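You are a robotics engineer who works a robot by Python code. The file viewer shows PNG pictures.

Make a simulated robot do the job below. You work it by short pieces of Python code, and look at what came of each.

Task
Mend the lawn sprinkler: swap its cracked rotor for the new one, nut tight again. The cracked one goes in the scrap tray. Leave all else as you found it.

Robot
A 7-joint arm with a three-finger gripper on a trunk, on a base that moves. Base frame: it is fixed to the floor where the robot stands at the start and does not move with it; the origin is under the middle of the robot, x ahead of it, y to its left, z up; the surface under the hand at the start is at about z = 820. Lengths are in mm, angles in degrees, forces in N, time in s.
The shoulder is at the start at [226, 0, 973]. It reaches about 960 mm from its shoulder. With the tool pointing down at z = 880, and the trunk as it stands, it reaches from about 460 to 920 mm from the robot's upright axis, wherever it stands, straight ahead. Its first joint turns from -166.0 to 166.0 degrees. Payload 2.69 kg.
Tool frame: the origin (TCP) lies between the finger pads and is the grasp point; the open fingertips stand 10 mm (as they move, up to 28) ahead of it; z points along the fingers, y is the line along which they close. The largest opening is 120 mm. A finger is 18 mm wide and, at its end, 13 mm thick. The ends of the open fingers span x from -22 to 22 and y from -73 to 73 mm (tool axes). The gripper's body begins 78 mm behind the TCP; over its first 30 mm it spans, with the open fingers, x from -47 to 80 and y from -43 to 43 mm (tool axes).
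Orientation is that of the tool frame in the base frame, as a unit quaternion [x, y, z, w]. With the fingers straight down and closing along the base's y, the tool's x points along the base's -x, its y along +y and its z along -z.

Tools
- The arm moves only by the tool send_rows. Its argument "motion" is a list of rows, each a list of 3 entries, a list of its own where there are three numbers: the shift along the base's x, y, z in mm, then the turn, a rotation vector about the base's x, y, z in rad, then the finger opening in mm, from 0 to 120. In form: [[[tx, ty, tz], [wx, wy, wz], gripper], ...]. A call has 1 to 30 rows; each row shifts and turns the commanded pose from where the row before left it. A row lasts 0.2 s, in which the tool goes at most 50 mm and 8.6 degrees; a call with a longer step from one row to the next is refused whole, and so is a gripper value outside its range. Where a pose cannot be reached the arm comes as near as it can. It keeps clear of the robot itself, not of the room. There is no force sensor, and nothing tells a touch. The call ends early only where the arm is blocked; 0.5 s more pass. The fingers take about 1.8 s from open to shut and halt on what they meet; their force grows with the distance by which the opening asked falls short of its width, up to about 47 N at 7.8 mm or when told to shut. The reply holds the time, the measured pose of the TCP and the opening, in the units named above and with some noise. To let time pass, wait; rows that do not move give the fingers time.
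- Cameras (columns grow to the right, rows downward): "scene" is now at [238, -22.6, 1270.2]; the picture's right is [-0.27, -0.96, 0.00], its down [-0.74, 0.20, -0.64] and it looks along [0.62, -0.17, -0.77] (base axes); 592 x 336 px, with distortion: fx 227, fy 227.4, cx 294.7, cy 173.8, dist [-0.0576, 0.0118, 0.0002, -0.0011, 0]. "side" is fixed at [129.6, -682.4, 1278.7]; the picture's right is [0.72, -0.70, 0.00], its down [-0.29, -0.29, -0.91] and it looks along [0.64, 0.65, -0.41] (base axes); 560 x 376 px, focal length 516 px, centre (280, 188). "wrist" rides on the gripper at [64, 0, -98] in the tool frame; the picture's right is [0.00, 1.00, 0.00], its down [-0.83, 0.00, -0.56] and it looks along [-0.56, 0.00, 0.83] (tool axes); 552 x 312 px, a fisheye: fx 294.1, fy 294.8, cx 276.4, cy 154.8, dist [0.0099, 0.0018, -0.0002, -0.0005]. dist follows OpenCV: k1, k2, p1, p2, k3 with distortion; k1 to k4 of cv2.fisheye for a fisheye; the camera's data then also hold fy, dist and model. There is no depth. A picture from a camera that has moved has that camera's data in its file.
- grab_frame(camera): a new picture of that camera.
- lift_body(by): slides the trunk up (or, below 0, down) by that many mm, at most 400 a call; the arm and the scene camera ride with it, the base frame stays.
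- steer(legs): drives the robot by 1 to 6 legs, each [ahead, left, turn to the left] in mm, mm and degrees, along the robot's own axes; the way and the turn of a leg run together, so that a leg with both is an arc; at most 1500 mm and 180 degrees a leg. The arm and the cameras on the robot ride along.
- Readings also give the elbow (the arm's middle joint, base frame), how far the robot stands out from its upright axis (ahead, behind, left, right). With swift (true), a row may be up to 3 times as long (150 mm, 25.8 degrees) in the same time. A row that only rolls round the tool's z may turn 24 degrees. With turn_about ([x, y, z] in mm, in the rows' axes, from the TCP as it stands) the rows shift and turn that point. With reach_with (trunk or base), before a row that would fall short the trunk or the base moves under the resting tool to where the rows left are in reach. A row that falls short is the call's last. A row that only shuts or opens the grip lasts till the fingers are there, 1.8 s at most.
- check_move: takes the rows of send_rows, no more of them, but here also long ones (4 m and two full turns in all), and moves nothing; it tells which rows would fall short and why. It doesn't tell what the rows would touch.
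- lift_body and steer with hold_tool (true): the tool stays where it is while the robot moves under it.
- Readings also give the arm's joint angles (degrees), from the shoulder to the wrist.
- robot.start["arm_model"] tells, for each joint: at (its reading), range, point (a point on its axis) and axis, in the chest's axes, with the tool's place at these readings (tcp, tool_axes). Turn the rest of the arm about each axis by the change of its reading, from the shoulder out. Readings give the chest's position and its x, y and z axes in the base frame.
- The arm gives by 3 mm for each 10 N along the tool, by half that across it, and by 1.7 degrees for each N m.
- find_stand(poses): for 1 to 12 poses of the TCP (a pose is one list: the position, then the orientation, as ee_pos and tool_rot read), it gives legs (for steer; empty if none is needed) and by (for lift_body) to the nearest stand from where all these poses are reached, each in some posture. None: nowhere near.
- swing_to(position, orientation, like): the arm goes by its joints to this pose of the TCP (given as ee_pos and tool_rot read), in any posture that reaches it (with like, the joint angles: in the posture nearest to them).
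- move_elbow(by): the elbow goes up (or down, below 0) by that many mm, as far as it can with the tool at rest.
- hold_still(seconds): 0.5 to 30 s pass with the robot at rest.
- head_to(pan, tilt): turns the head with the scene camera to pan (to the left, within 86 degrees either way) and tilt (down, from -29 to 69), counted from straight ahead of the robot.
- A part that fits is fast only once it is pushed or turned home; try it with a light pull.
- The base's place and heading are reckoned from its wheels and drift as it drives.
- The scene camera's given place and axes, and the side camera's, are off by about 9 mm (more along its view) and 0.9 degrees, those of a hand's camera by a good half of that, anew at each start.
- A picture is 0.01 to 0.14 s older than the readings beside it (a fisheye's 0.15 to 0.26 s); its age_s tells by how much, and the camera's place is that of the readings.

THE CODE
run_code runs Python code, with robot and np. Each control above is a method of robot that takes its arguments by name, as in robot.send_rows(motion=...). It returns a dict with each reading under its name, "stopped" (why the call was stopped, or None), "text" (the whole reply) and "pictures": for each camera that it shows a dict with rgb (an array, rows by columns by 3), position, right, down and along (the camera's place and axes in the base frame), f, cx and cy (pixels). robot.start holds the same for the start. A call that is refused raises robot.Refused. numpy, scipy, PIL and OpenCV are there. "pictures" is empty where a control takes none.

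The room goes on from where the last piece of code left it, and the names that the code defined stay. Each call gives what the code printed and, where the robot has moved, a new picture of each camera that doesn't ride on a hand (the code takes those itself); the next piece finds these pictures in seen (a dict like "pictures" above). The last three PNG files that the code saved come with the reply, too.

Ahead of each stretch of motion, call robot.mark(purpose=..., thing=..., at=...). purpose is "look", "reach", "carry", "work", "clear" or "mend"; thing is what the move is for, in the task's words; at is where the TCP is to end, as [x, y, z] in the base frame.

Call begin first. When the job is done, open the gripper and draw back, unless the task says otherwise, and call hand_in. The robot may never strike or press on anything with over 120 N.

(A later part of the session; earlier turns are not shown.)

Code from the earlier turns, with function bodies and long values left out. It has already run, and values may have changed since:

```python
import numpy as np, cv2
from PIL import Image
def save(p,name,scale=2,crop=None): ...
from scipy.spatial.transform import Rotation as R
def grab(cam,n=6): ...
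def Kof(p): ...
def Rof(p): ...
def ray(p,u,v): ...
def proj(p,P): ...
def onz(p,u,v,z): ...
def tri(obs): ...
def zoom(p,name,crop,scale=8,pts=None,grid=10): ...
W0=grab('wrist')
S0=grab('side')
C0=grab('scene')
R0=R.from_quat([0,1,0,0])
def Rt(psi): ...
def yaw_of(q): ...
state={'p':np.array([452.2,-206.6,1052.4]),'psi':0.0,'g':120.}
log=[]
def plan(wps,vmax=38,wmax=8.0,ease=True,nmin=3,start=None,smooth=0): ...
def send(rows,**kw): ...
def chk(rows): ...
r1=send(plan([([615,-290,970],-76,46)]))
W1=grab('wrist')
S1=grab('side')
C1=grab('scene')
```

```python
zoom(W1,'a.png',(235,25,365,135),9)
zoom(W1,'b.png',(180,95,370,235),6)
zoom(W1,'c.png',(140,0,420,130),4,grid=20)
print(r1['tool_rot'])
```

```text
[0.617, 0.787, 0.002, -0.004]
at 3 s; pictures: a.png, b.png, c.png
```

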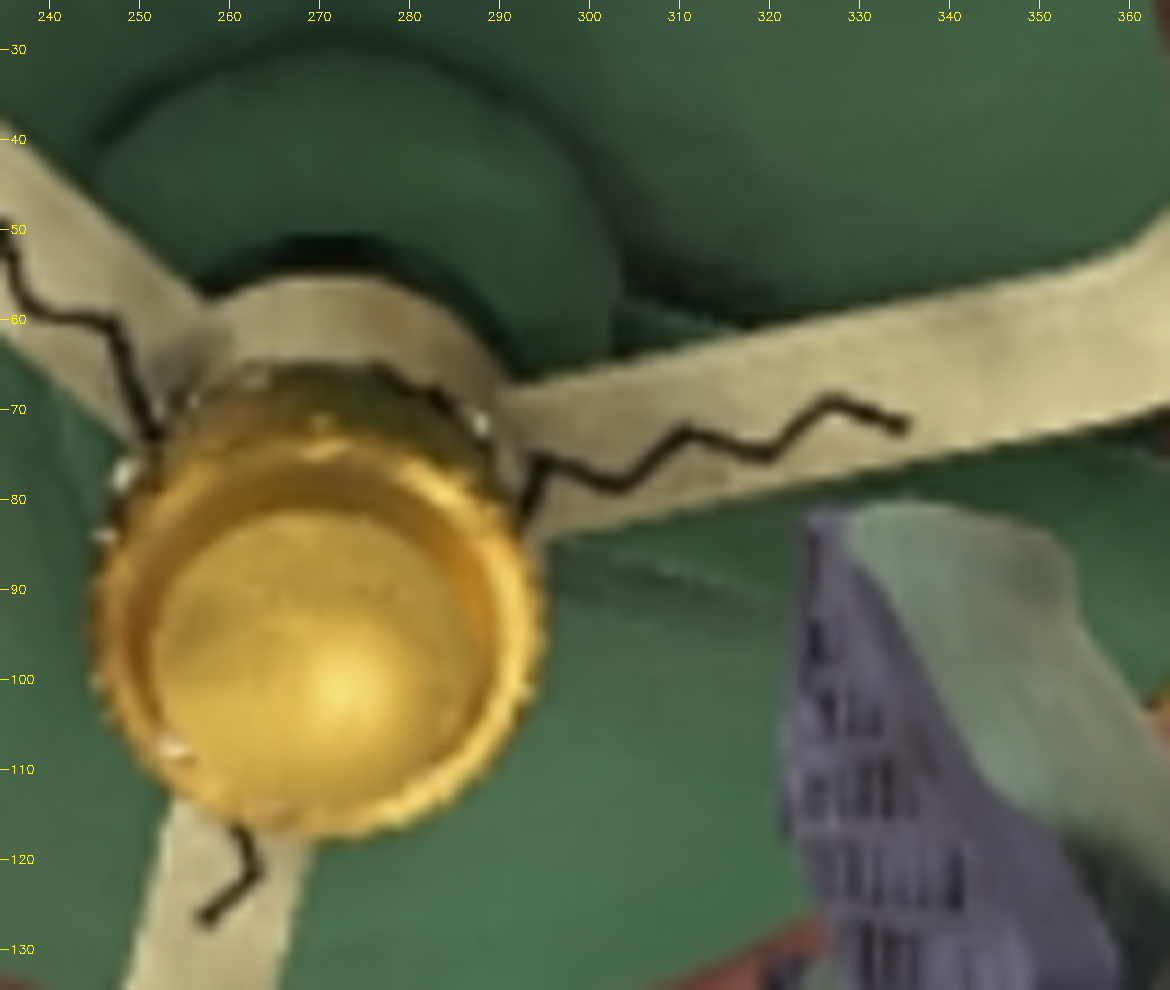

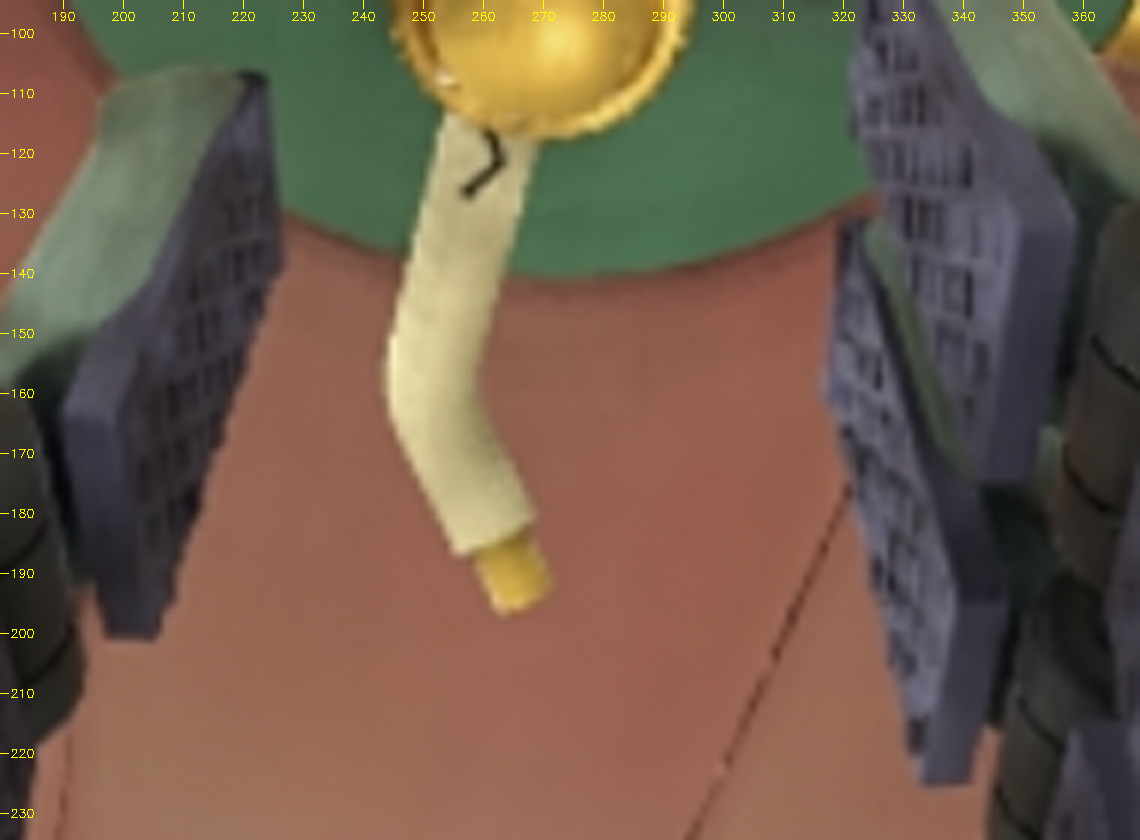

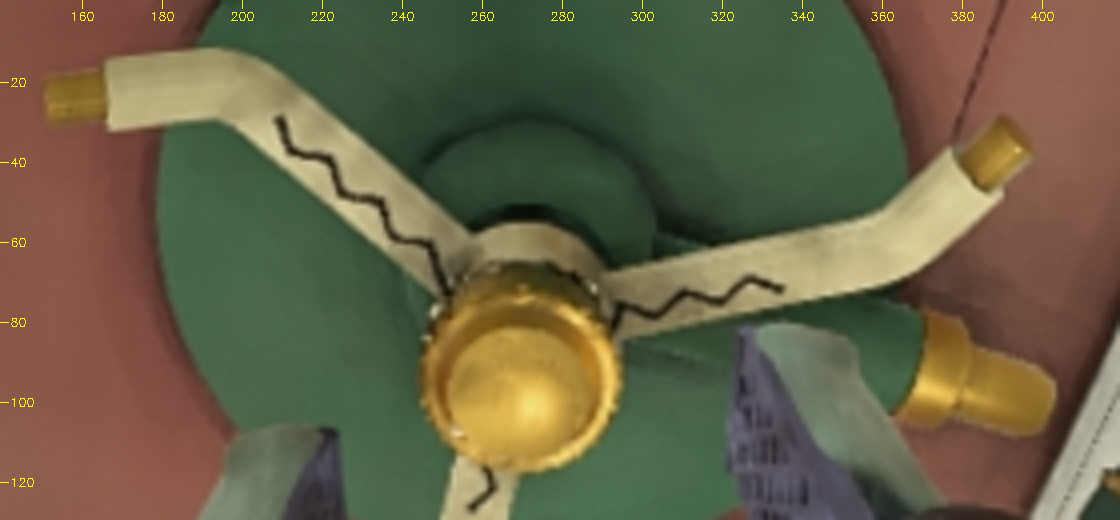

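```python
from scipy.optimize import least_squares
# nominal camera-in-tool
Rct=np.array([[0,1,0],[-0.831,0,-0.5563],[-0.5563,0,0.831]]); tct=np.array([64,0,-98.])
def toolpose(r): return np.array(r['ee_pos'],float),R.from_quat(r['tool_rot']).as_matrix()
for W,r in ((W0,robot.start),(W1,r1)):
    p,M=toolpose(r); print((Rof(W)@M).round(4), (M.T@(W['position']-p)).round(2))
```

```text
[[ 0.0042  1.     -0.002 ]
 [-0.831   0.0024 -0.5563]
 [-0.5563  0.004   0.831 ]] [ 64.     0.31 -97.3 ]
[[ 0.0046  1.      0.0016]
 [-0.8296  0.0047 -0.5582]
 [-0.5582  0.0013  0.8296]] [ 64.97  -0.8  -98.73]
at 3 s; pictures: none, as the robot has not moved
```

```python
zoom(W0,'a.png',(150,215,300,312),7)
zoom(W1,'b.png',(380,20,552,270),5)
zoom(S0,'c.png',(370,170,480,305),8)
```

```text
at 3 s; pictures: a.png, b.png, c.png
```

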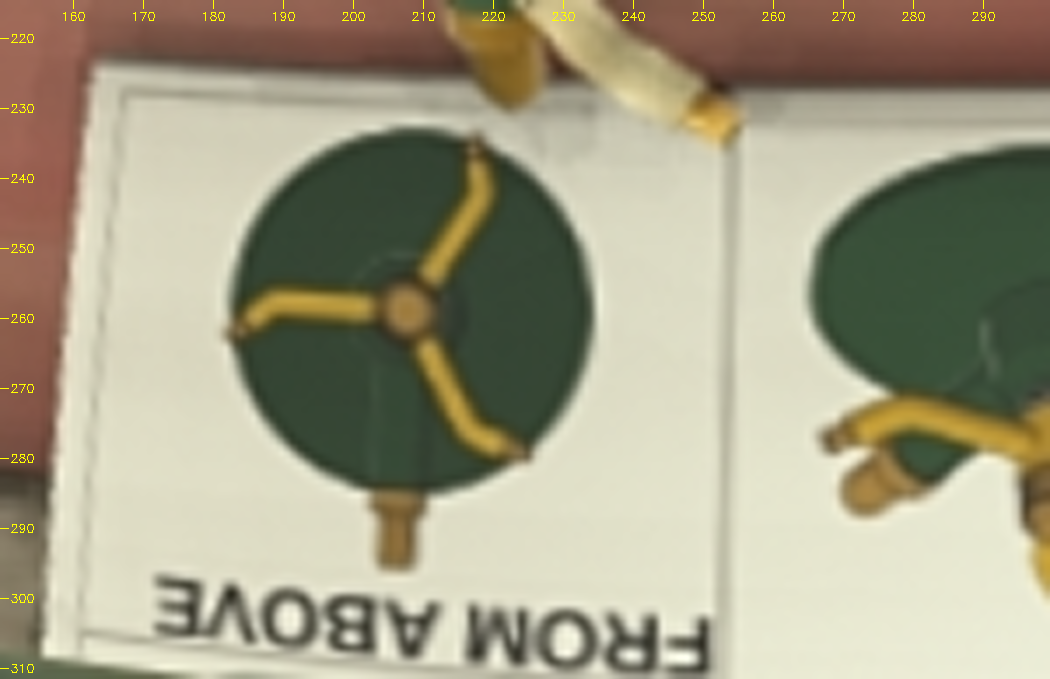

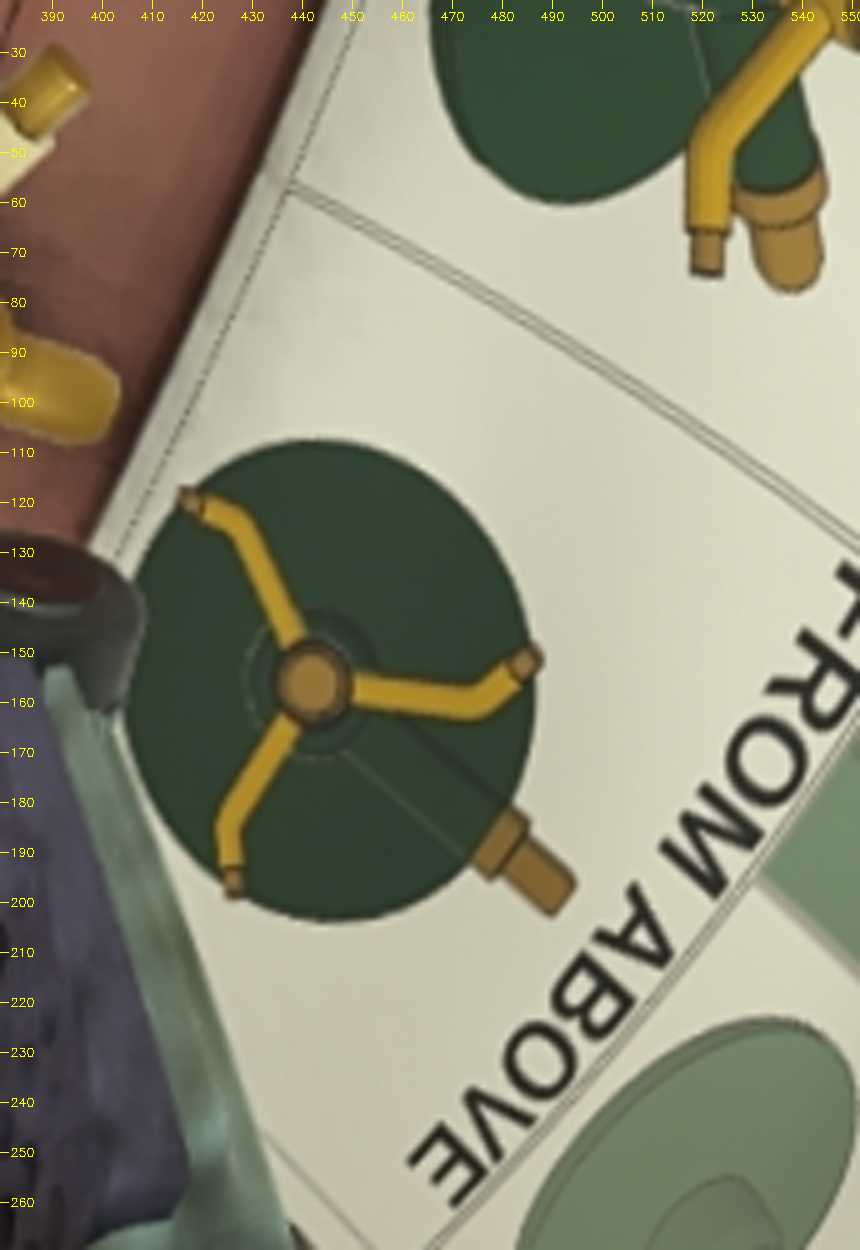

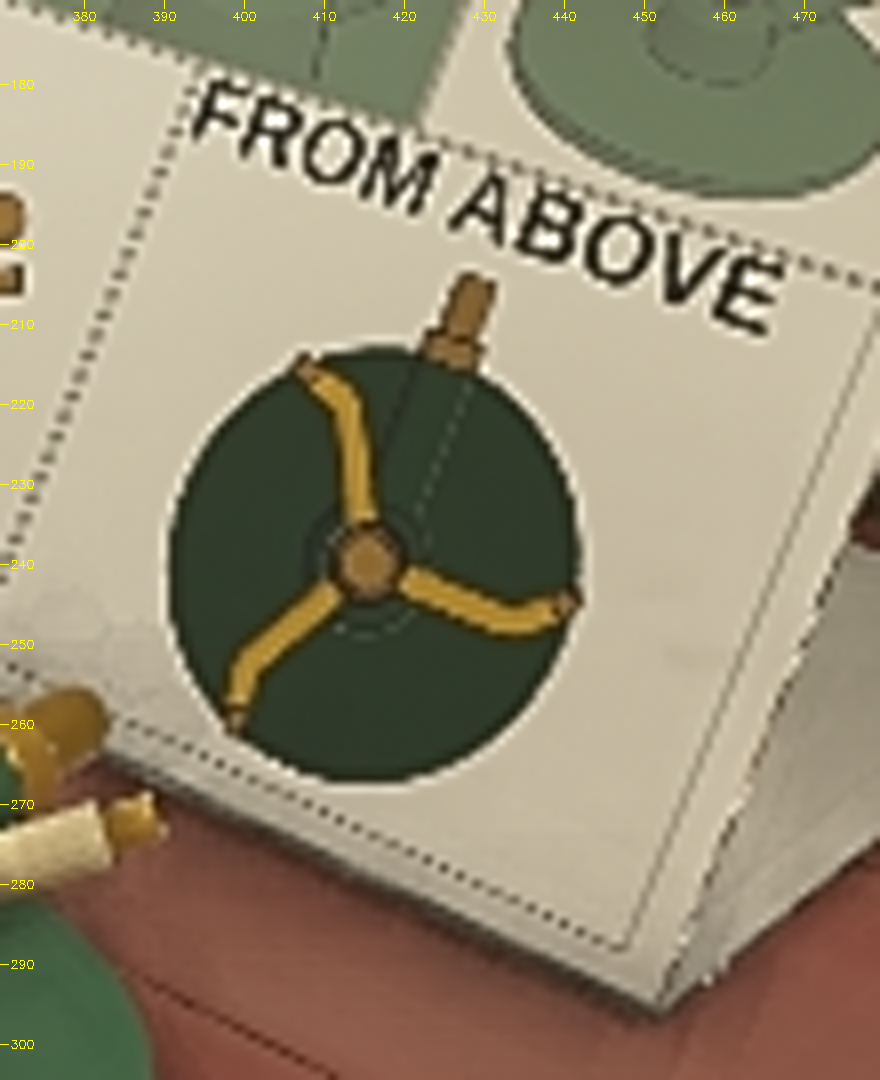

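```python
fr=[robot.grab_frame(camera='wrist') for _ in range(4)]
for f in fr: print(f['pictures']['wrist']['position'],f['pictures']['wrist']['along'], f['taken'])
print(r1['pictures'].keys())
print(fr[0]['text'])
```

```text
[ 599.7 -227.4 1067.2] [ 0.1313 -0.535  -0.8345] 
[ 599.7 -227.4 1067.2] [ 0.1313 -0.535  -0.8345] 
[ 599.7 -227.4 1067.2] [ 0.1313 -0.535  -0.8345] 
[ 599.7 -227.4 1067.2] [ 0.1313 -0.535  -0.8345] 
dict_keys([])
taken
at 3 s; pictures: none, as the robot has not moved
```

```python
def orth(M): U,_,V=np.linalg.svd(M); return U@V
Rg=orth(np.array([[0.0043,1,0],[-0.8308,0.0035,-0.5566],[-0.5566,0.0024,0.8308]])); tg=np.array([64.2,0,-97.8])
def tool_from_cam(W):
    M=orth(Rof(W)).T@Rg; return W['position']-M@tg, M
def corr(p,d):
    q=dict(p); Rc=orth(Rof(p)); q['position']=p['position']+Rc.T@d[:3]
    Rn=R.from_rotvec(np.radians(d[3:6])).as_matrix()@Rc
    q['right'],q['down'],q['along']=Rn; return q
views={'W0':W0,'W1':W1,'S':S0,'C':C0}
obs={ # point: {view:(u,v)}
 'nut':{'W0':(203,204.8),'W1':(269.7,98.5),'S':(334.7,246.3),'C':(360.6,131.8)},
 'nozA':{'W0':(220,142.5),'W1':(158.5,23.5),'S':(284,267.5),'C':(363.8,159.2)},
 'nozB':{'W0':(147.7,204),'W1':(264.8,189.8),'S':(386,272.2),'C':(384.6,126.3)},
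 'nozC':{'W0':(251.3,231.2),'W1':(388.5,38),'S':(333.4,227),'C':(331.5,124.3)},
 'crackA':{'W0':(224.5,163.8),'W1':(209.3,29.3)},
 'crackB':{'W0':(181.8,191.3),'W1':(257.4,126.4)},
 'crackC':{'W0':(225,214.5),'W1':(335.2,71.9)},
 'k0':{'W0':(207.6,258.8),'W1':(442,156.3),'S':(415.3,239.8),'C':(342.2,106.6)},
 'k1':{'W0':(217.4,235.5),'W1':(417.5,119.5),'S':(398.7,259.3)},
 'k2':{'W0':(183.2,262),'W1':(426.2,196),'S':(440.3,245)},
 'k3':{'W0':(223.5,279.2),'W1':(484.5,152.2),'S':(407.9,215.6)},
 'k4':{'W0':(206.1,296),'W1':(492.4,199.5),'S':(429.3,204),'C':(340.8,85.5)},
 'k5':{'W0':(254.3,232),'W1':(437.3,57),'S':(366.3,250.3)},
 'k6':{'W0':(268.6,277.3),'W1':(521,70.3)},
 'cardR':{'W0':(163,223.5),'S':(452,296.5),'C':(367.8,120.7)},
 'cardL':{'W0':(405,224),'S':(261.5,206),'C':(233,144)},
 'trNR':{'W0':(368.5,69),'S':(180.5,269.5),'C':(303,211.5)},
 'trFR':{'W0':(345,214),'S':(282.5,222.5),'C':(280.5,143)},
}
# finger corners: (view, toolview, x, side, gap, key, u, v)
fing=[('W1','W1',9,-1,45.7,'z46',223.8,107),('W1','W1',-9,-1,45.7,'z46',226.5,139),
      ('W1','W1',22,1,45.7,'z46',324.3,81.3),('W1','W1',4,1,45.7,'z46',321.5,116.5),('W1','W1',-4,1,45.7,'z46',319.3,131.5),('W1','W1',-22,1,45.7,'z46',317,160),
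      ('W0','W0',9,-1,120,'z120',139.3,126.5),('W0','W0',-9,-1,120,'z120',146.5,159.5),
      ('W0','W0',22,1,120,'z120',414,101),('W0','W0',4,1,120,'z120',405.5,136.5),('W0','W0',-4,1,120,'z120',402,152),('W0','W0',-22,1,120,'z120',393,181.5),
      ('S','W1',-22,1,45.7,'z46',361.5,227),('S','W1',-4,1,45.7,'z46',349.5,224.3),('S','W1',4,1,45.7,'z46',344.3,222.5),
      ('S','W0',22,1,120,'z120',156.3,167.3),('S','W0',4,1,120,'z120',168.7,164.3),('S','W0',-4,1,120,'z120',174,162),('S','W0',-22,1,120,'z120',186,159.3),
      ('C','W1',22,1,45.7,'z46',349.5,118.7),('C','W1',-22,1,45.7,'z46',364.3,114)]
def BA(verbose=True):
    names=list(obs); X0=np.array([tri([(views[k],*uv) for k,uv in obs[n].items()])[0] for n in names])
    zk=sorted(set(f[5] for f in fing))
    def unpack(x): return x[:6],x[6:12],x[12:18],dict(zip(zk,x[18:18+len(zk)])),x[18+len(zk):].reshape(-1,3)
    def res(x,det=False):
        dw,ds,dc,zz,X=unpack(x); V={k:corr(p,{'W':dw,'S':ds,'C':dc}[k[0]]) for k,p in views.items()}
        out=[];lab=[]
        for n,P in zip(names,X):
            for k,uv in obs[n].items(): out+=list((proj(V[k],P)[0]-uv)/0.6); lab.append((n,k))
        for k,tv,xx,sd,g,key,u,v in fing:
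            p,M=tool_from_cam(views[tv]); P=p+M@np.array([xx,sd*g/2,zz[key]])
            out+=list((proj(V[k],P)[0]-(u,v))/1.0); lab.append((k,tv,xx,sd))
        if det: return lab,np.array(out).reshape(-1,2)
        out+=list(dw/[3,3,4,.4,.4,.4])+list(ds/[5,5,8,.6,.6,.6])+list(dc/[5,5,8,.6,.6,.6])+[(zz['z120']-10)/1.0]
        return np.array(out)
    x0=np.r_[np.zeros(18),[20]*len(zk),X0.ravel()]
    s=least_squares(res,x0,loss='soft_l1')
    dw,ds,dc,zz,X=unpack(s.x)
    cov=np.sqrt(np.diag(np.linalg.inv(s.jac.T@s.jac)))
    if verbose:
        print('dw',dw.round(2),'ds',ds.round(2),'dc',dc.round(2),{k:round(v,1) for k,v in zz.items()}); print('sd',cov[:6].round(2),cov[18:18+len(zk)+3].round(2))
        for n,P in zip(names,X): print(n,P.round(1))
        lab,e=res(s.x,True); print('rms',e.std().round(2),[(l,ee.round(1).tolist()) for l,ee in zip(lab,e) if np.abs(ee).max()>1.5])
    return dw,ds,dc,zz,dict(zip(names,X))
dw,ds,dc,zz,PT=BA()
for k in ('W0','W1'): p,M=tool_from_cam(views[k]); print(p.round(1),M[:,2].round(4))
```

```text
dw [ 1.63 -1.7  -1.6   0.03  0.16 -0.01] ds [-0.04  0.16  2.21 -0.28  0.56  0.1 ] dc [ 1.39 -3.75 13.31  0.22  0.26  0.21] {'z120': np.float64(10.0), 'z46': np.float64(28.1)}
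sd [0.4  0.63 0.91 0.13 0.1  0.14] [0.96 1.12 0.41 0.47 1.37]
nut [ 611.4 -287.1  915.1]
nozA [ 538.3 -260.7  901.1]
nozB [ 625.4 -363.   902.7]
nozC [ 668.8 -236.4  903.5]
crackA [ 568.2 -260.1  895.6]
crackB [ 609.7 -317.1  894.7]
crackC [ 648.2 -268.5  892.9]
k0 [ 773.2 -315.3  873.1]
k1 [ 753.6 -301.3  839.2]
k2 [ 776.9 -356.1  879.5]
k3 [ 788.6 -288.4  900.6]
k4 [ 802.6 -315.2  925.5]
k5 [ 749.9 -240.9  831.9]
k6 [ 787.6 -216.6  895.1]
cardR [ 748.3 -400.1  822.5]
cardL [747.8  19.3 824.7]
trNR [ 474.  -106.4  854.5]
trFR [ 685.1 -105.7  856.1]
rms 0.51 [(('nozC', 'W0'), [-0.4, 1.8]), (('W1', 'W1', -9, -1), [1.6, 0.5])]
[ 452.4 -206.1 1051.9] [-4.e-04 -0.e+00 -1.e+00]
[ 614.6 -289.2  969. ] [-0.0049  0.0058 -1.    ]
at 3 s; pictures: none, as the robot has not moved
```

```python
def cw(p): return corr(p,dw)
def cs(p): return corr(p,ds)
def cc(p): return corr(p,dc)
def circ(c,r,z,n=48):
    a=np.linspace(0,2*np.pi,n,endpoint=False); return np.c_[c[0]+r*np.cos(a),c[1]+r*np.sin(a),np.full(n,z)]
def fitc(p,pts,z):
    P=np.array([onz(p,u,v,z) for u,v in pts])[:,:2]
    A=np.c_[2*P,np.ones(len(P))]; s=np.linalg.lstsq(A,(P**2).sum(1),rcond=None)[0]
    r=np.sqrt(s[2]+s[0]**2+s[1]**2); return s[:2].round(1),r.round(1),(np.linalg.norm(P-s[:2],axis=1)-r).std().round(2)
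for z in (826,828,830,832,834):
    print(z,fitc(cw(W0),[(160,150),(170,121),(190,109),(212,106),(242,112),(266,133),(275,160),(265,187),(250,198),(232,203),(174,183)],z),
      fitc(cw(W1),[(194,0),(183,20),(178.7,55),(184,85),(198,107),(240,135),(275,141),(300,138),(366,40),(361,20),(351,0)],z),
      fitc(cs(S0),[(277.2,298),(285,316),(305,330),(337,335.5),(365,331),(383,318),(388.5,303),(380,287),(300,274)],z))
for z in (907,909,911,913): print('nut rim',z,fitc(cw(W1),[(244.7,95),(250,109),(270,117.6),(285,113),(295,95),(290,81),(270,72.5),(250,81)],z))
ax=np.array([611.4,-287.1])
L=[(14.5,910),(14.5,896),(14.5,872),(12.5,865),(10.3,915)]
pts=lambda p:np.vstack([proj(p,circ(ax,r,z)) for r,z in L])
zoom(S0,'a.png',(305,232,365,292),16,pts(cs(S0)))
zoom(W1,'b.png',(235,40,305,125),12,pts(cw(W1)))
zoom(W0,'c.png',(180,160,235,220),16,pts(cw(W0)))
```

```text
826 (array([ 611.9, -287.1]), np.float64(81.0), np.float64(0.54)) (array([ 611. , -287.3]), np.float64(81.0), np.float64(0.48)) (array([ 612.7, -285.4]), np.float64(79.6), np.float64(0.59))
828 (array([ 610.5, -286.6]), np.float64(80.5), np.float64(0.54)) (array([ 610.9, -286.8]), np.float64(80.3), np.float64(0.47)) (array([ 610.5, -287.2]), np.float64(79.2), np.float64(0.59))
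830 (array([ 609.1, -286.1]), np.float64(80.0), np.float64(0.53)) (array([ 610.8, -286.3]), np.float64(79.6), np.float64(0.47)) (array([ 608.4, -288.9]), np.float64(78.8), np.float64(0.59))
832 (array([ 607.7, -285.6]), np.float64(79.5), np.float64(0.53)) (array([ 610.7, -285.8]), np.float64(79.0), np.float64(0.46)) (array([ 606.3, -290.7]), np.float64(78.5), np.float64(0.58))
834 (array([ 606.3, -285.1]), np.float64(79.0), np.float64(0.53)) (array([ 610.7, -285.3]), np.float64(78.3), np.float64(0.46)) (array([ 604.1, -292.4]), np.float64(78.1), np.float64(0.58))
nut rim 907 (array([ 611.8, -288.8]), np.float64(14.6), np.float64(0.2))
nut rim 909 (array([ 611.6, -288. ]), np.float64(14.4), np.float64(0.2))
nut rim 911 (array([ 611.5, -287.2]), np.float64(14.2), np.float64(0.2))
nut rim 913 (array([ 611.3, -286.4]), np.float64(14.0), np.float64(0.19))
at 3 s; pictures: a.png, b.png, c.png
```

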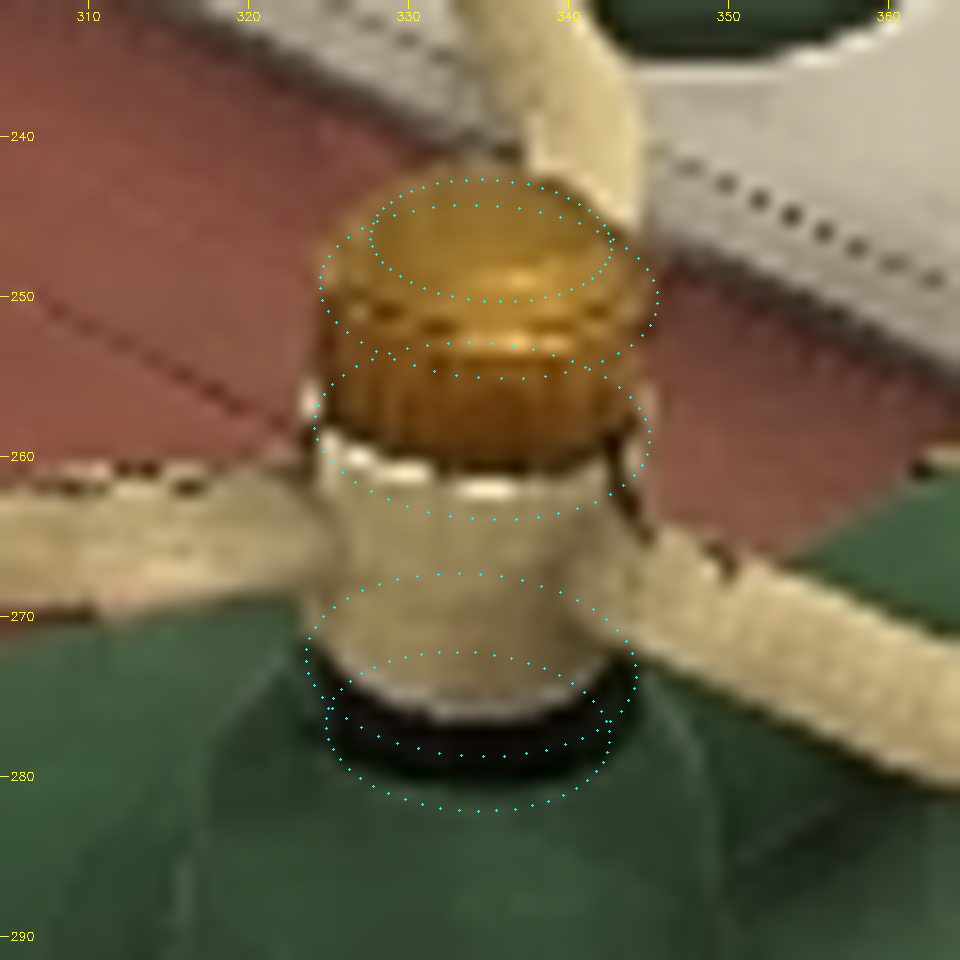

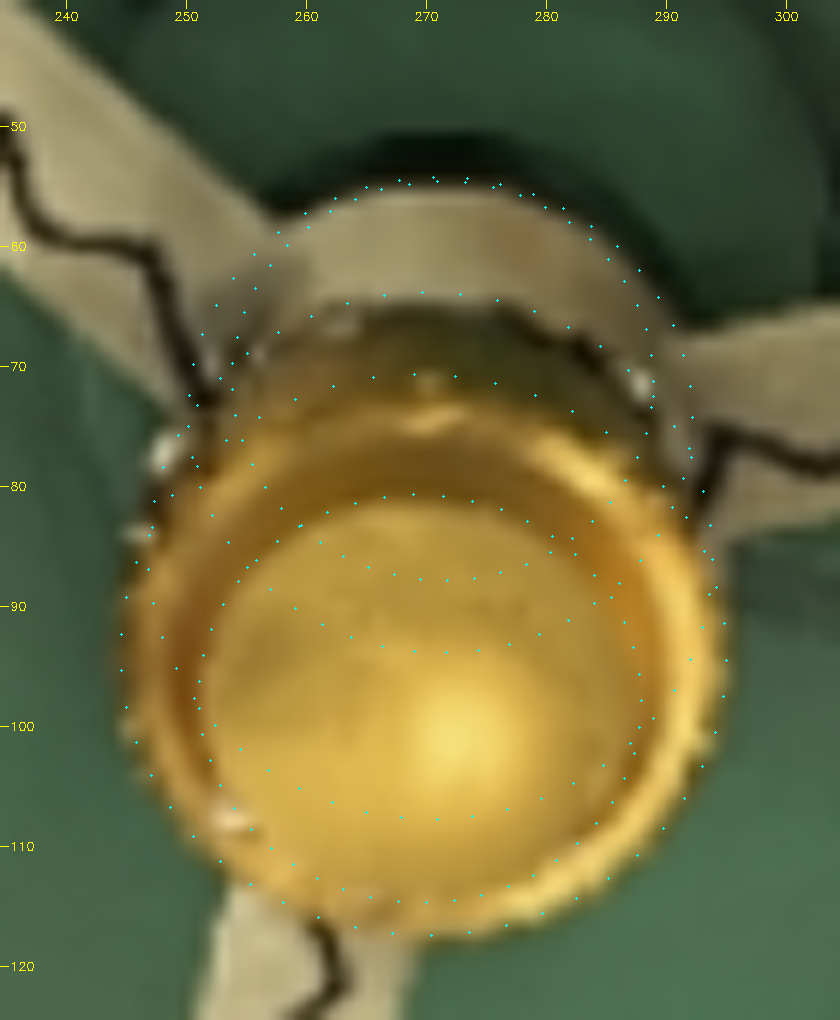

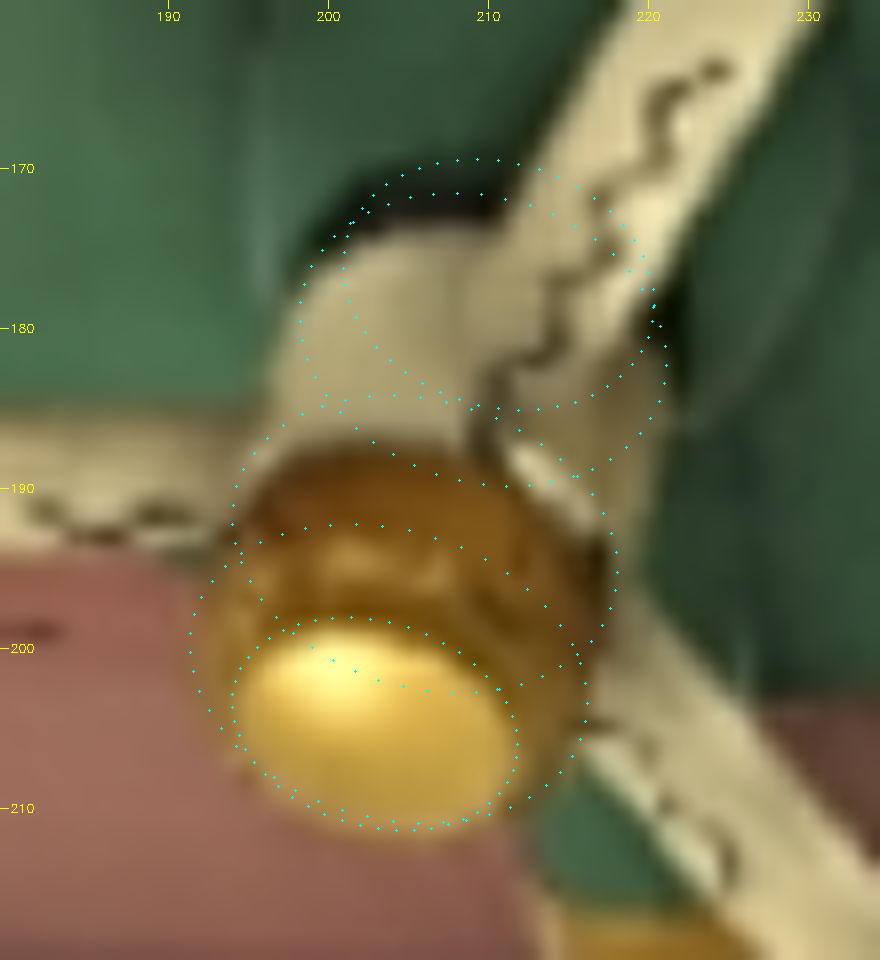

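```python
def sync(W):
    p,M=tool_from_cam(W); print('tool',p.round(1),'z',M[:,2].round(4),'yaw',round(np.degrees(np.arctan2(-M[1,0],-M[0,0])),1)); return p,M
state['p']=sync(W1)[0].copy()
r2=send(plan([([611.4,-287.1,929],-76,40)],vmax=16))
W2=grab('wrist',3);S2=grab('side',3)
sync(W2)
pts=lambda p:np.vstack([proj(p,circ(ax,r,z)) for r,z in [(14.2,911),(10.3,915)]])
zoom(W2,'a.png',(180,60,380,240),5,pts(cw(W2)))
zoom(S2,'b.png',(295,215,375,295),12)
```

```text
tool [ 614.6 -289.2  969. ] z [-0.0049  0.0058 -1.    ] yaw -76.2
t 4.2 stop None pos [612.1, -288.2, 930.5] yaw -76.1 zaxis [-0.002  0.004 -1.   ] g 40.6 q [-14.3, 102.0, 71.6, 99.4, 74.5, 105.9, 167.0] | cmd [ 611.4 -287.1  929. ] -76.0
tool [ 610.6 -287.1  929.7] z [-0.0042  0.006  -1.    ] yaw -76.1
at 4 s; pictures: scene, side, a.png, b.png
```

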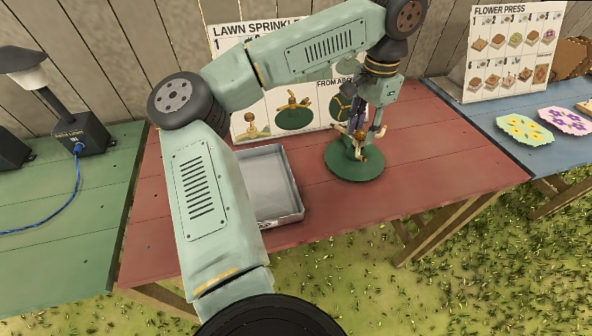

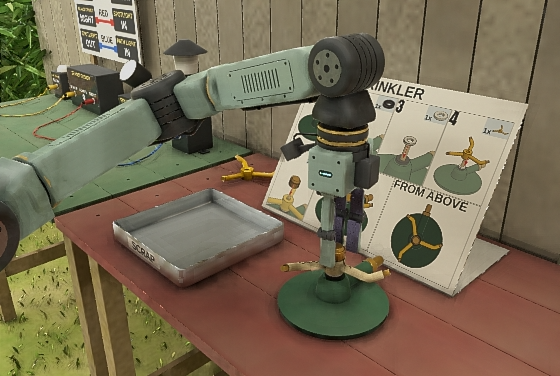

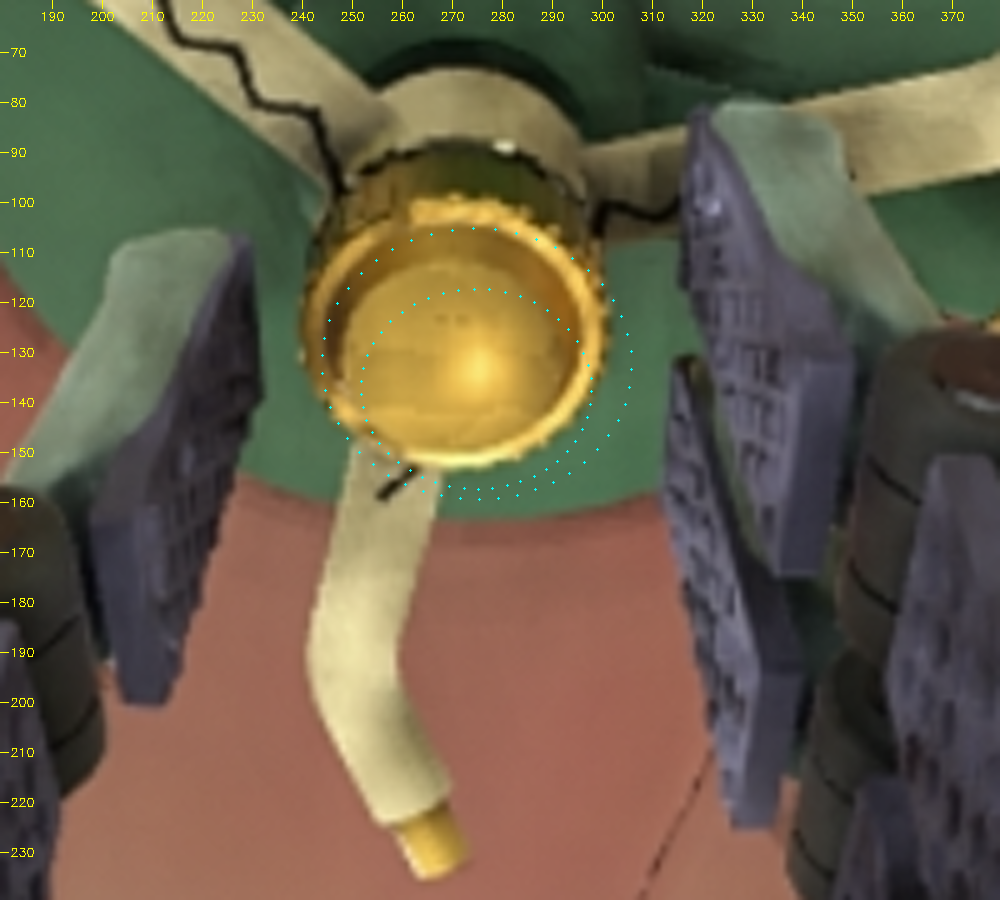

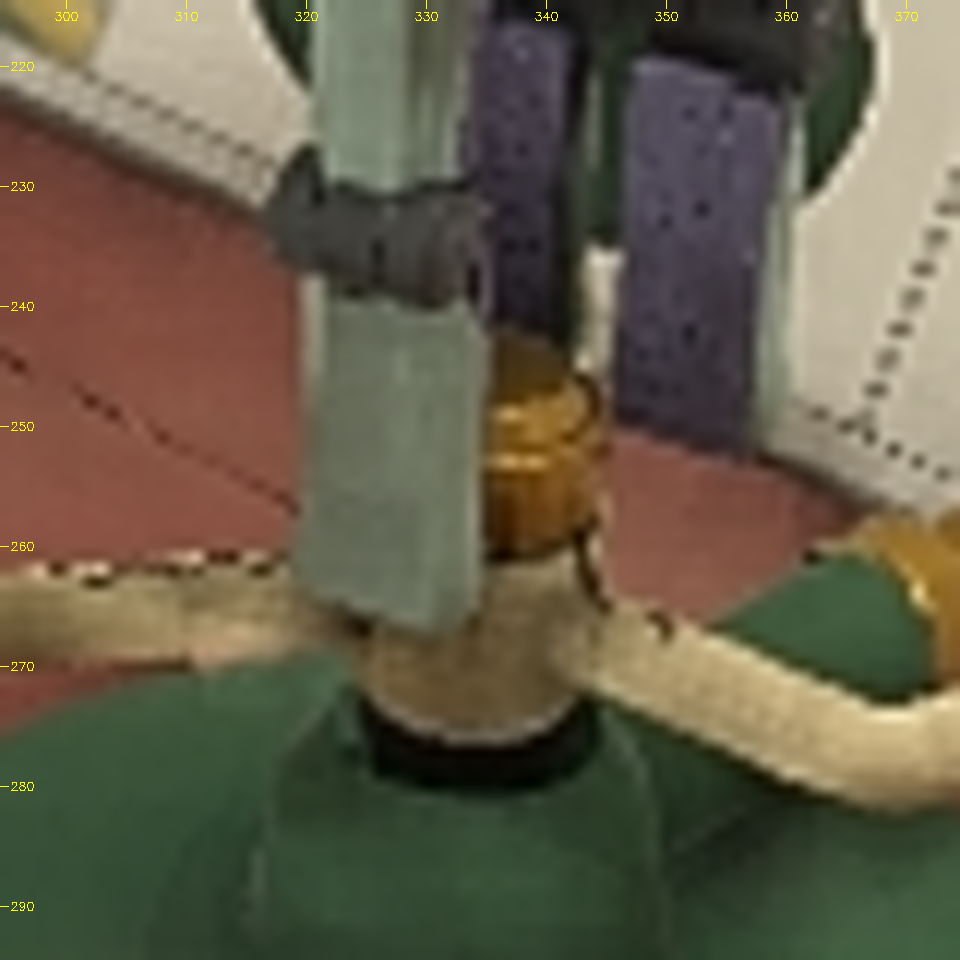

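```python
def camtool(W):
    q=dict(W); q['position']=tg.copy(); q['right'],q['down'],q['along']=Rg; return cw(q)
T=camtool(W2)
rim=[(239.7,127),(243,141),(255,150),(271,153),(286,149),(297,140),(301,124),(296,110),(286,102.5),(270,99.5),(252,104),(243,114)]
top=[(248,133),(254,118),(270,112),(286,117),(293,131),(287,144),(270,150)]
for z in (15,17,19,21,23): print(z,fitc(T,rim,z),fitc(T,top,z-4))
print(proj(T,[[9,-20,28],[-9,-20,28],[22,20,28],[4,20,28],[-4,20,28],[-22,20,28]]).round(1))
for z in (907,909,911,913): print('nut rim',z,fitc(cw(W2),rim,z))
print([ (robot.grab_frame(camera='wrist')['pictures']['wrist']['position']) for _ in range(2)])
zoom(W2,'a.png',(220,70,330,170),10,np.array(rim+top))
```

```text
15 (array([ 4.9, -1.2]), np.float64(13.6), np.float64(0.26)) (array([ 5.1, -1. ]), np.float64(9.4), np.float64(0.14))
17 (array([ 3.8, -1.3]), np.float64(13.8), np.float64(0.26)) (array([ 4., -1.]), np.float64(9.6), np.float64(0.14))
19 (array([ 2.8, -1.3]), np.float64(14.0), np.float64(0.27)) (array([ 2.8, -1.1]), np.float64(9.8), np.float64(0.14))
21 (array([ 1.7, -1.4]), np.float64(14.3), np.float64(0.27)) (array([ 1.7, -1.1]), np.float64(10.0), np.float64(0.15))
23 (array([ 0.6, -1.4]), np.float64(14.5), np.float64(0.28)) (array([ 0.6, -1.2]), np.float64(10.1), np.float64(0.15))
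[[231.  106.9]
 [233.6 139.6]
 [317.4  81.1]
 [314.9 116.6]
 [313.8 131.1]
 [311.4 161.1]]
nut rim 907 (array([ 609. , -286.6]), np.float64(14.5), np.float64(0.29))
nut rim 909 (array([ 608.8, -285.5]), np.float64(14.2), np.float64(0.28))
nut rim 911 (array([ 608.6, -284.5]), np.float64(14.0), np.float64(0.28))
nut rim 913 (array([ 608.3, -283.4]), np.float64(13.7), np.float64(0.27))
[array([ 595.6, -225.4, 1027.9]), array([ 595.6, -225.4, 1027.9])]
at 4 s; pictures: a.png
```

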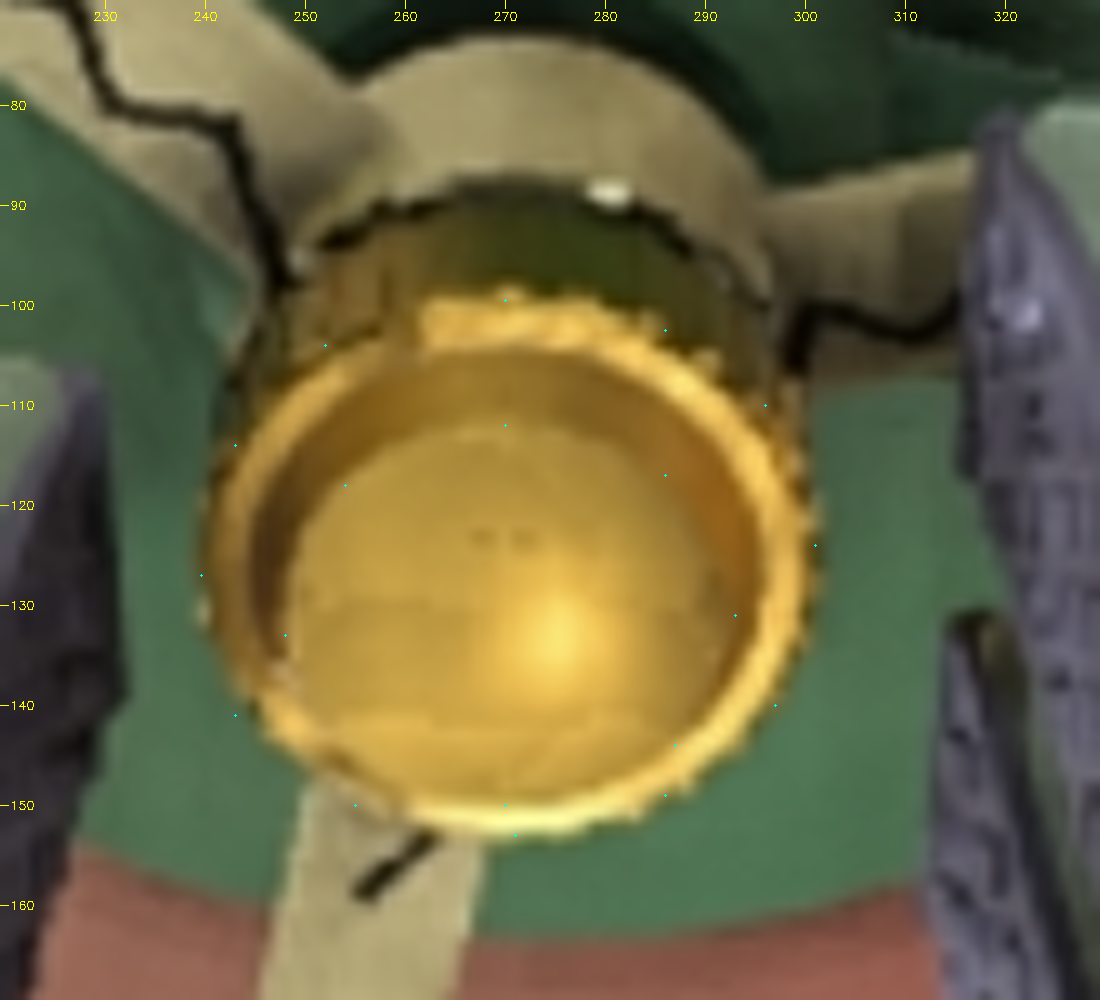

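```python
views['W2']=W2
obs['nut']['W2']=(270.3,131.3)
obs['nozB']['W2']=(265.7,227.5)
obs['crackB']['W2']=(255.6,159.2)
zoom(W2,'a.png',(120,0,440,120),4,grid=20)
zoom(W2,'b.png',(380,20,552,290),4)
```

```text
at 4 s; pictures: a.png, b.png
```

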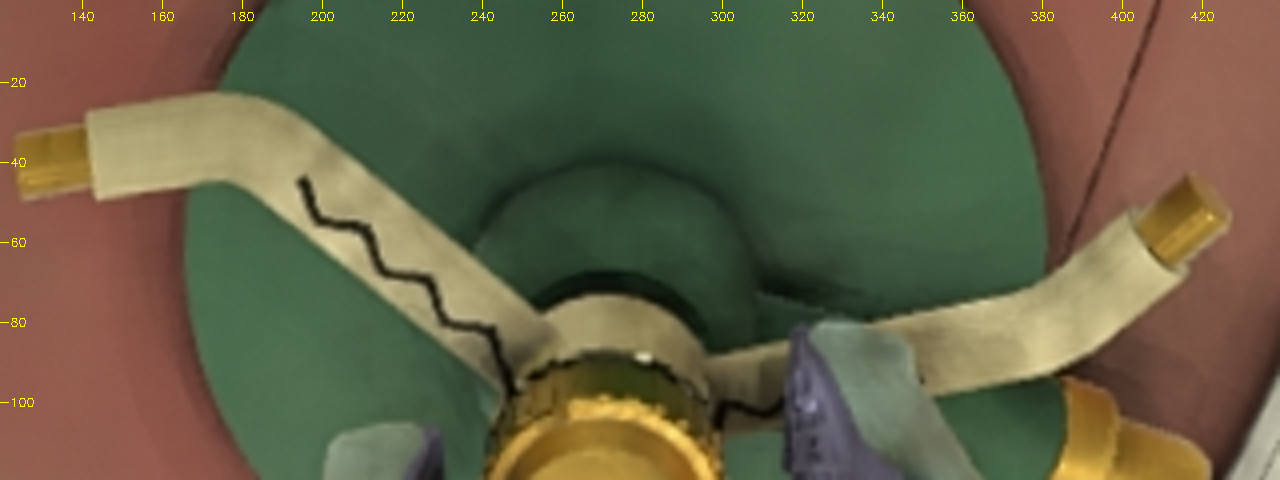

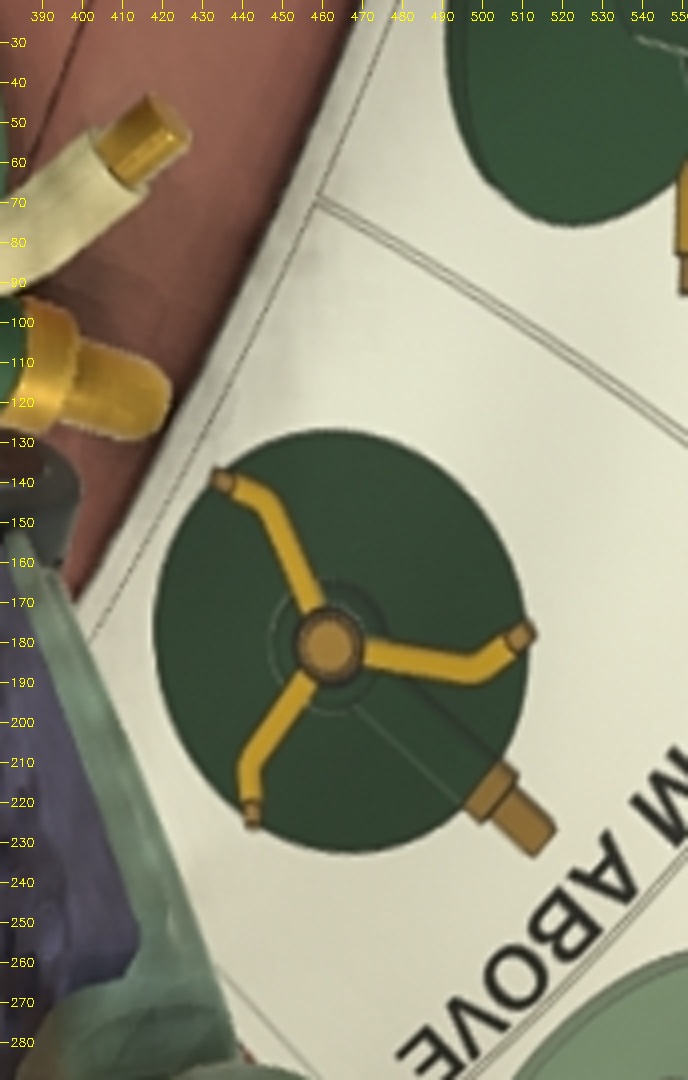

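```python
obs['nozA']['W2']=(132.5,40);obs['nozC']['W2']=(415,54.5);obs['crackA']['W2']=(195.2,44.3)
obs['k0']['W2']=(461.6,180.8);obs['k1']['W2']=(435.2,139.2);obs['k2']['W2']=(442.3,222.7);obs['k3']['W2']=(509.2,178.5);obs['k4']['W2']=(515.7,230.2);obs['k5']['W2']=(458.6,70)
fing+= [('W2','W2',9,-1,40,'z46',229.8,106.5),('W2','W2',-9,-1,40,'z46',232.3,139),('W2','W2',22,1,40,'z46',318,81),('W2','W2',4,1,40,'z46',315.3,117),('W2','W2',-4,1,40,'z46',314,131.3),('W2','W2',-22,1,40,'z46',312.3,160.3),
        ('S','W2',-22,1,40,'z46',357.3,252.8)]
reads={'W0':robot.start,'W1':r1,'W2':r2}
def BA(verbose=True):
    names=list(obs); X0=np.array([tri([(views[k],*uv) for k,uv in obs[n].items()])[0] for n in names])
    zk=sorted(set(f[5] for f in fing)); wk=[k for k in views if k[0]=='W']; n0=18+len(zk); n1=n0+6*len(wk)
    TP={k:tool_from_cam(views[k]) for k in wk}
    def unpack(x):
        E=dict(zip(wk,x[n0:n1].reshape(-1,6)))
        tp={k:(TP[k][0]+E[k][:3],R.from_rotvec(np.radians(E[k][3:])).as_matrix()@TP[k][1]) for k in wk}
        V={'S':corr(views['S'],x[6:12]),'C':corr(views['C'],x[12:18])}
        for k in wk:
            q=dict(views[k]); p,M=tp[k]; q['position']=p+M@tg; q['right'],q['down'],q['along']=Rg@M.T; V[k]=corr(q,x[:6])
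        return x[:6],x[6:12],x[12:18],dict(zip(zk,x[18:n0])),x[n1:].reshape(-1,3),tp,V
    def res(x,det=False):
        dw,ds,dc,zz,X,tp,V=unpack(x)
        out=[];lab=[]
        for n,P in zip(names,X):
            for k,uv in obs[n].items(): out+=list((proj(V[k],P)[0]-uv)/0.5); lab.append((n,k))
        for k,tv,xx,sd,g,key,u,v in fing:
            p,M=tp[tv]; P=p+M@np.array([xx,sd*g/2,zz[key]])
            out+=list((proj(V[k],P)[0]-(u,v))/1.0); lab.append((k,tv,xx,sd))
        if det: return lab,np.array(out).reshape(-1,2)
        out+=list(dw/[3,3,4,.4,.4,.4])+list(ds/[5,5,8,.6,.6,.6])+list(dc/[5,5,8,.6,.6,.6])+[(zz['z120']-10)/0.7]
        out+=list((x[n0:n1].reshape(-1,6)/[.6,.6,.6,.12,.12,.12]).ravel())
        for k in wk:
            if k in reads: out+=list((tp[k][0]-reads[k]['ee_pos'])/0.7)
        return np.array(out)
    x0=np.r_[np.zeros(18),[20]*len(zk),np.zeros(6*len(wk)),X0.ravel()]
    s=least_squares(res,x0,loss='soft_l1')
    dw,ds,dc,zz,X,tp,V=unpack(s.x)
    cov=np.sqrt(np.diag(np.linalg.inv(s.jac.T@s.jac)))
    if verbose:
        print('dw',dw.round(2),'ds',ds.round(2),'dc',dc.round(2),{k:round(v,1) for k,v in zz.items()}); print('sd',cov[:6].round(2),cov[18:n0].round(2))
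        print({n:P.round(1).tolist() for n,P in zip(names,X)})
        for k in wk: print(k,tp[k][0].round(1),tp[k][1][:,2].round(4))
        lab,e=res(s.x,True); print('rms',e.std().round(2),[(l,ee.round(1).tolist()) for l,ee in zip(lab,e) if np.abs(ee).max()>1.8])
    return dw,ds,dc,zz,dict(zip(names,X)),tp,V
dw,ds,dc,zz,PT,tp,V=BA()
p,M=tp['W2']; print('nut in tool',M.T@(PT['nut']-p))
```

```text
dw [ 0.93 -1.39 -1.42 -0.11 -0.11 -0.04] ds [ 1.06  0.59  1.76 -0.25  0.66 -0.11] dc [ 3.27 -5.17 12.38  0.48  0.52  0.2 ] {'z120': np.float64(10.0), 'z46': np.float64(28.1)}
sd [0.48 0.59 0.72 0.18 0.17 0.14] [0.69 0.85]
{'nut': [610.9, -286.6, 914.1], 'nozA': [537.9, -260.9, 900.5], 'nozB': [625.5, -362.5, 901.0], 'nozC': [667.9, -235.7, 902.2], 'crackA': [567.8, -259.9, 894.9], 'crackB': [609.3, -316.6, 893.9], 'crackC': [647.4, -267.8, 892.4], 'k0': [774.2, -314.4, 870.5], 'k1': [754.3, -300.2, 836.7], 'k2': [778.1, -355.3, 876.8], 'k3': [789.8, -287.4, 897.9], 'k4': [804.0, -314.4, 923.1], 'k5': [750.1, -239.7, 829.8], 'k6': [785.5, -215.1, 895.2], 'cardR': [748.7, -399.5, 820.0], 'cardL': [748.1, 21.0, 823.4], 'trNR': [473.5, -105.7, 854.1], 'trFR': [685.2, -104.7, 854.9]}
W0 [ 452.3 -206.2 1051.9] [-0.001  0.    -1.   ]
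W1 [ 614.1 -289.   967.8] [-0.0067  0.0059 -1.    ]
W2 [ 612.5 -288.1  931.3] [-0.0023  0.0057 -1.    ]
rms 0.52 [(('nozB', 'W0'), [2.0, -0.2])]
nut in tool [ 1.73648457 -1.22273805 17.19394227]
at 4 s; pictures: none, as the robot has not moved
```

```python
state['p']=tp['W2'][0].copy()
rows=[[[-1.0,0.9,-1.6],[0,0,0],36],[[-0.6,0.45,-0.9],[0,0,0],33],[[0,0,0],[0,0,0],0]]
r3=send(rows)
W3=grab('wrist',2)
robot.mark(purpose='work',thing='nut',at=[611,-286.7,930])
r4=send([[[0,0,0],[0,0,np.radians(a)],0] for a in (4,8,8,4)])
W4=grab('wrist',2);S4=grab('side',3)
sync(W4)
Image.fromarray(np.vstack([cv2.resize(W['rgb'],None,fx=2,fy=2,interpolation=cv2.INTER_CUBIC) for W in (W3,W4)])).save('a.png')
zoom(S4,'b.png',(265,215,405,350),8)
```

```text
t 5.7 stop None pos [611.3, -286.6, 928.2] yaw -76.1 zaxis [-0.003  0.002 -1.   ] g 27.0 q [-14.7, 101.8, 71.6, 99.9, 74.5, 105.8, 166.9] | cmd [ 610.9 -286.8  928.8] -76.0
t 7.0 stop None pos [611.2, -286.8, 928.7] yaw -52.6 zaxis [-0.003 -0.001 -1.   ] g 27.0 q [-15.5, 103.7, 73.1, 100.0, 73.0, 103.7, 143.9] | cmd [ 610.9 -286.8  928.8] -52.0
tool [ 610. -286.  930.] z [-0.0032 -0.002  -1.    ] yaw -52.5
at 7 s; pictures: scene, side, a.png, b.png
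```

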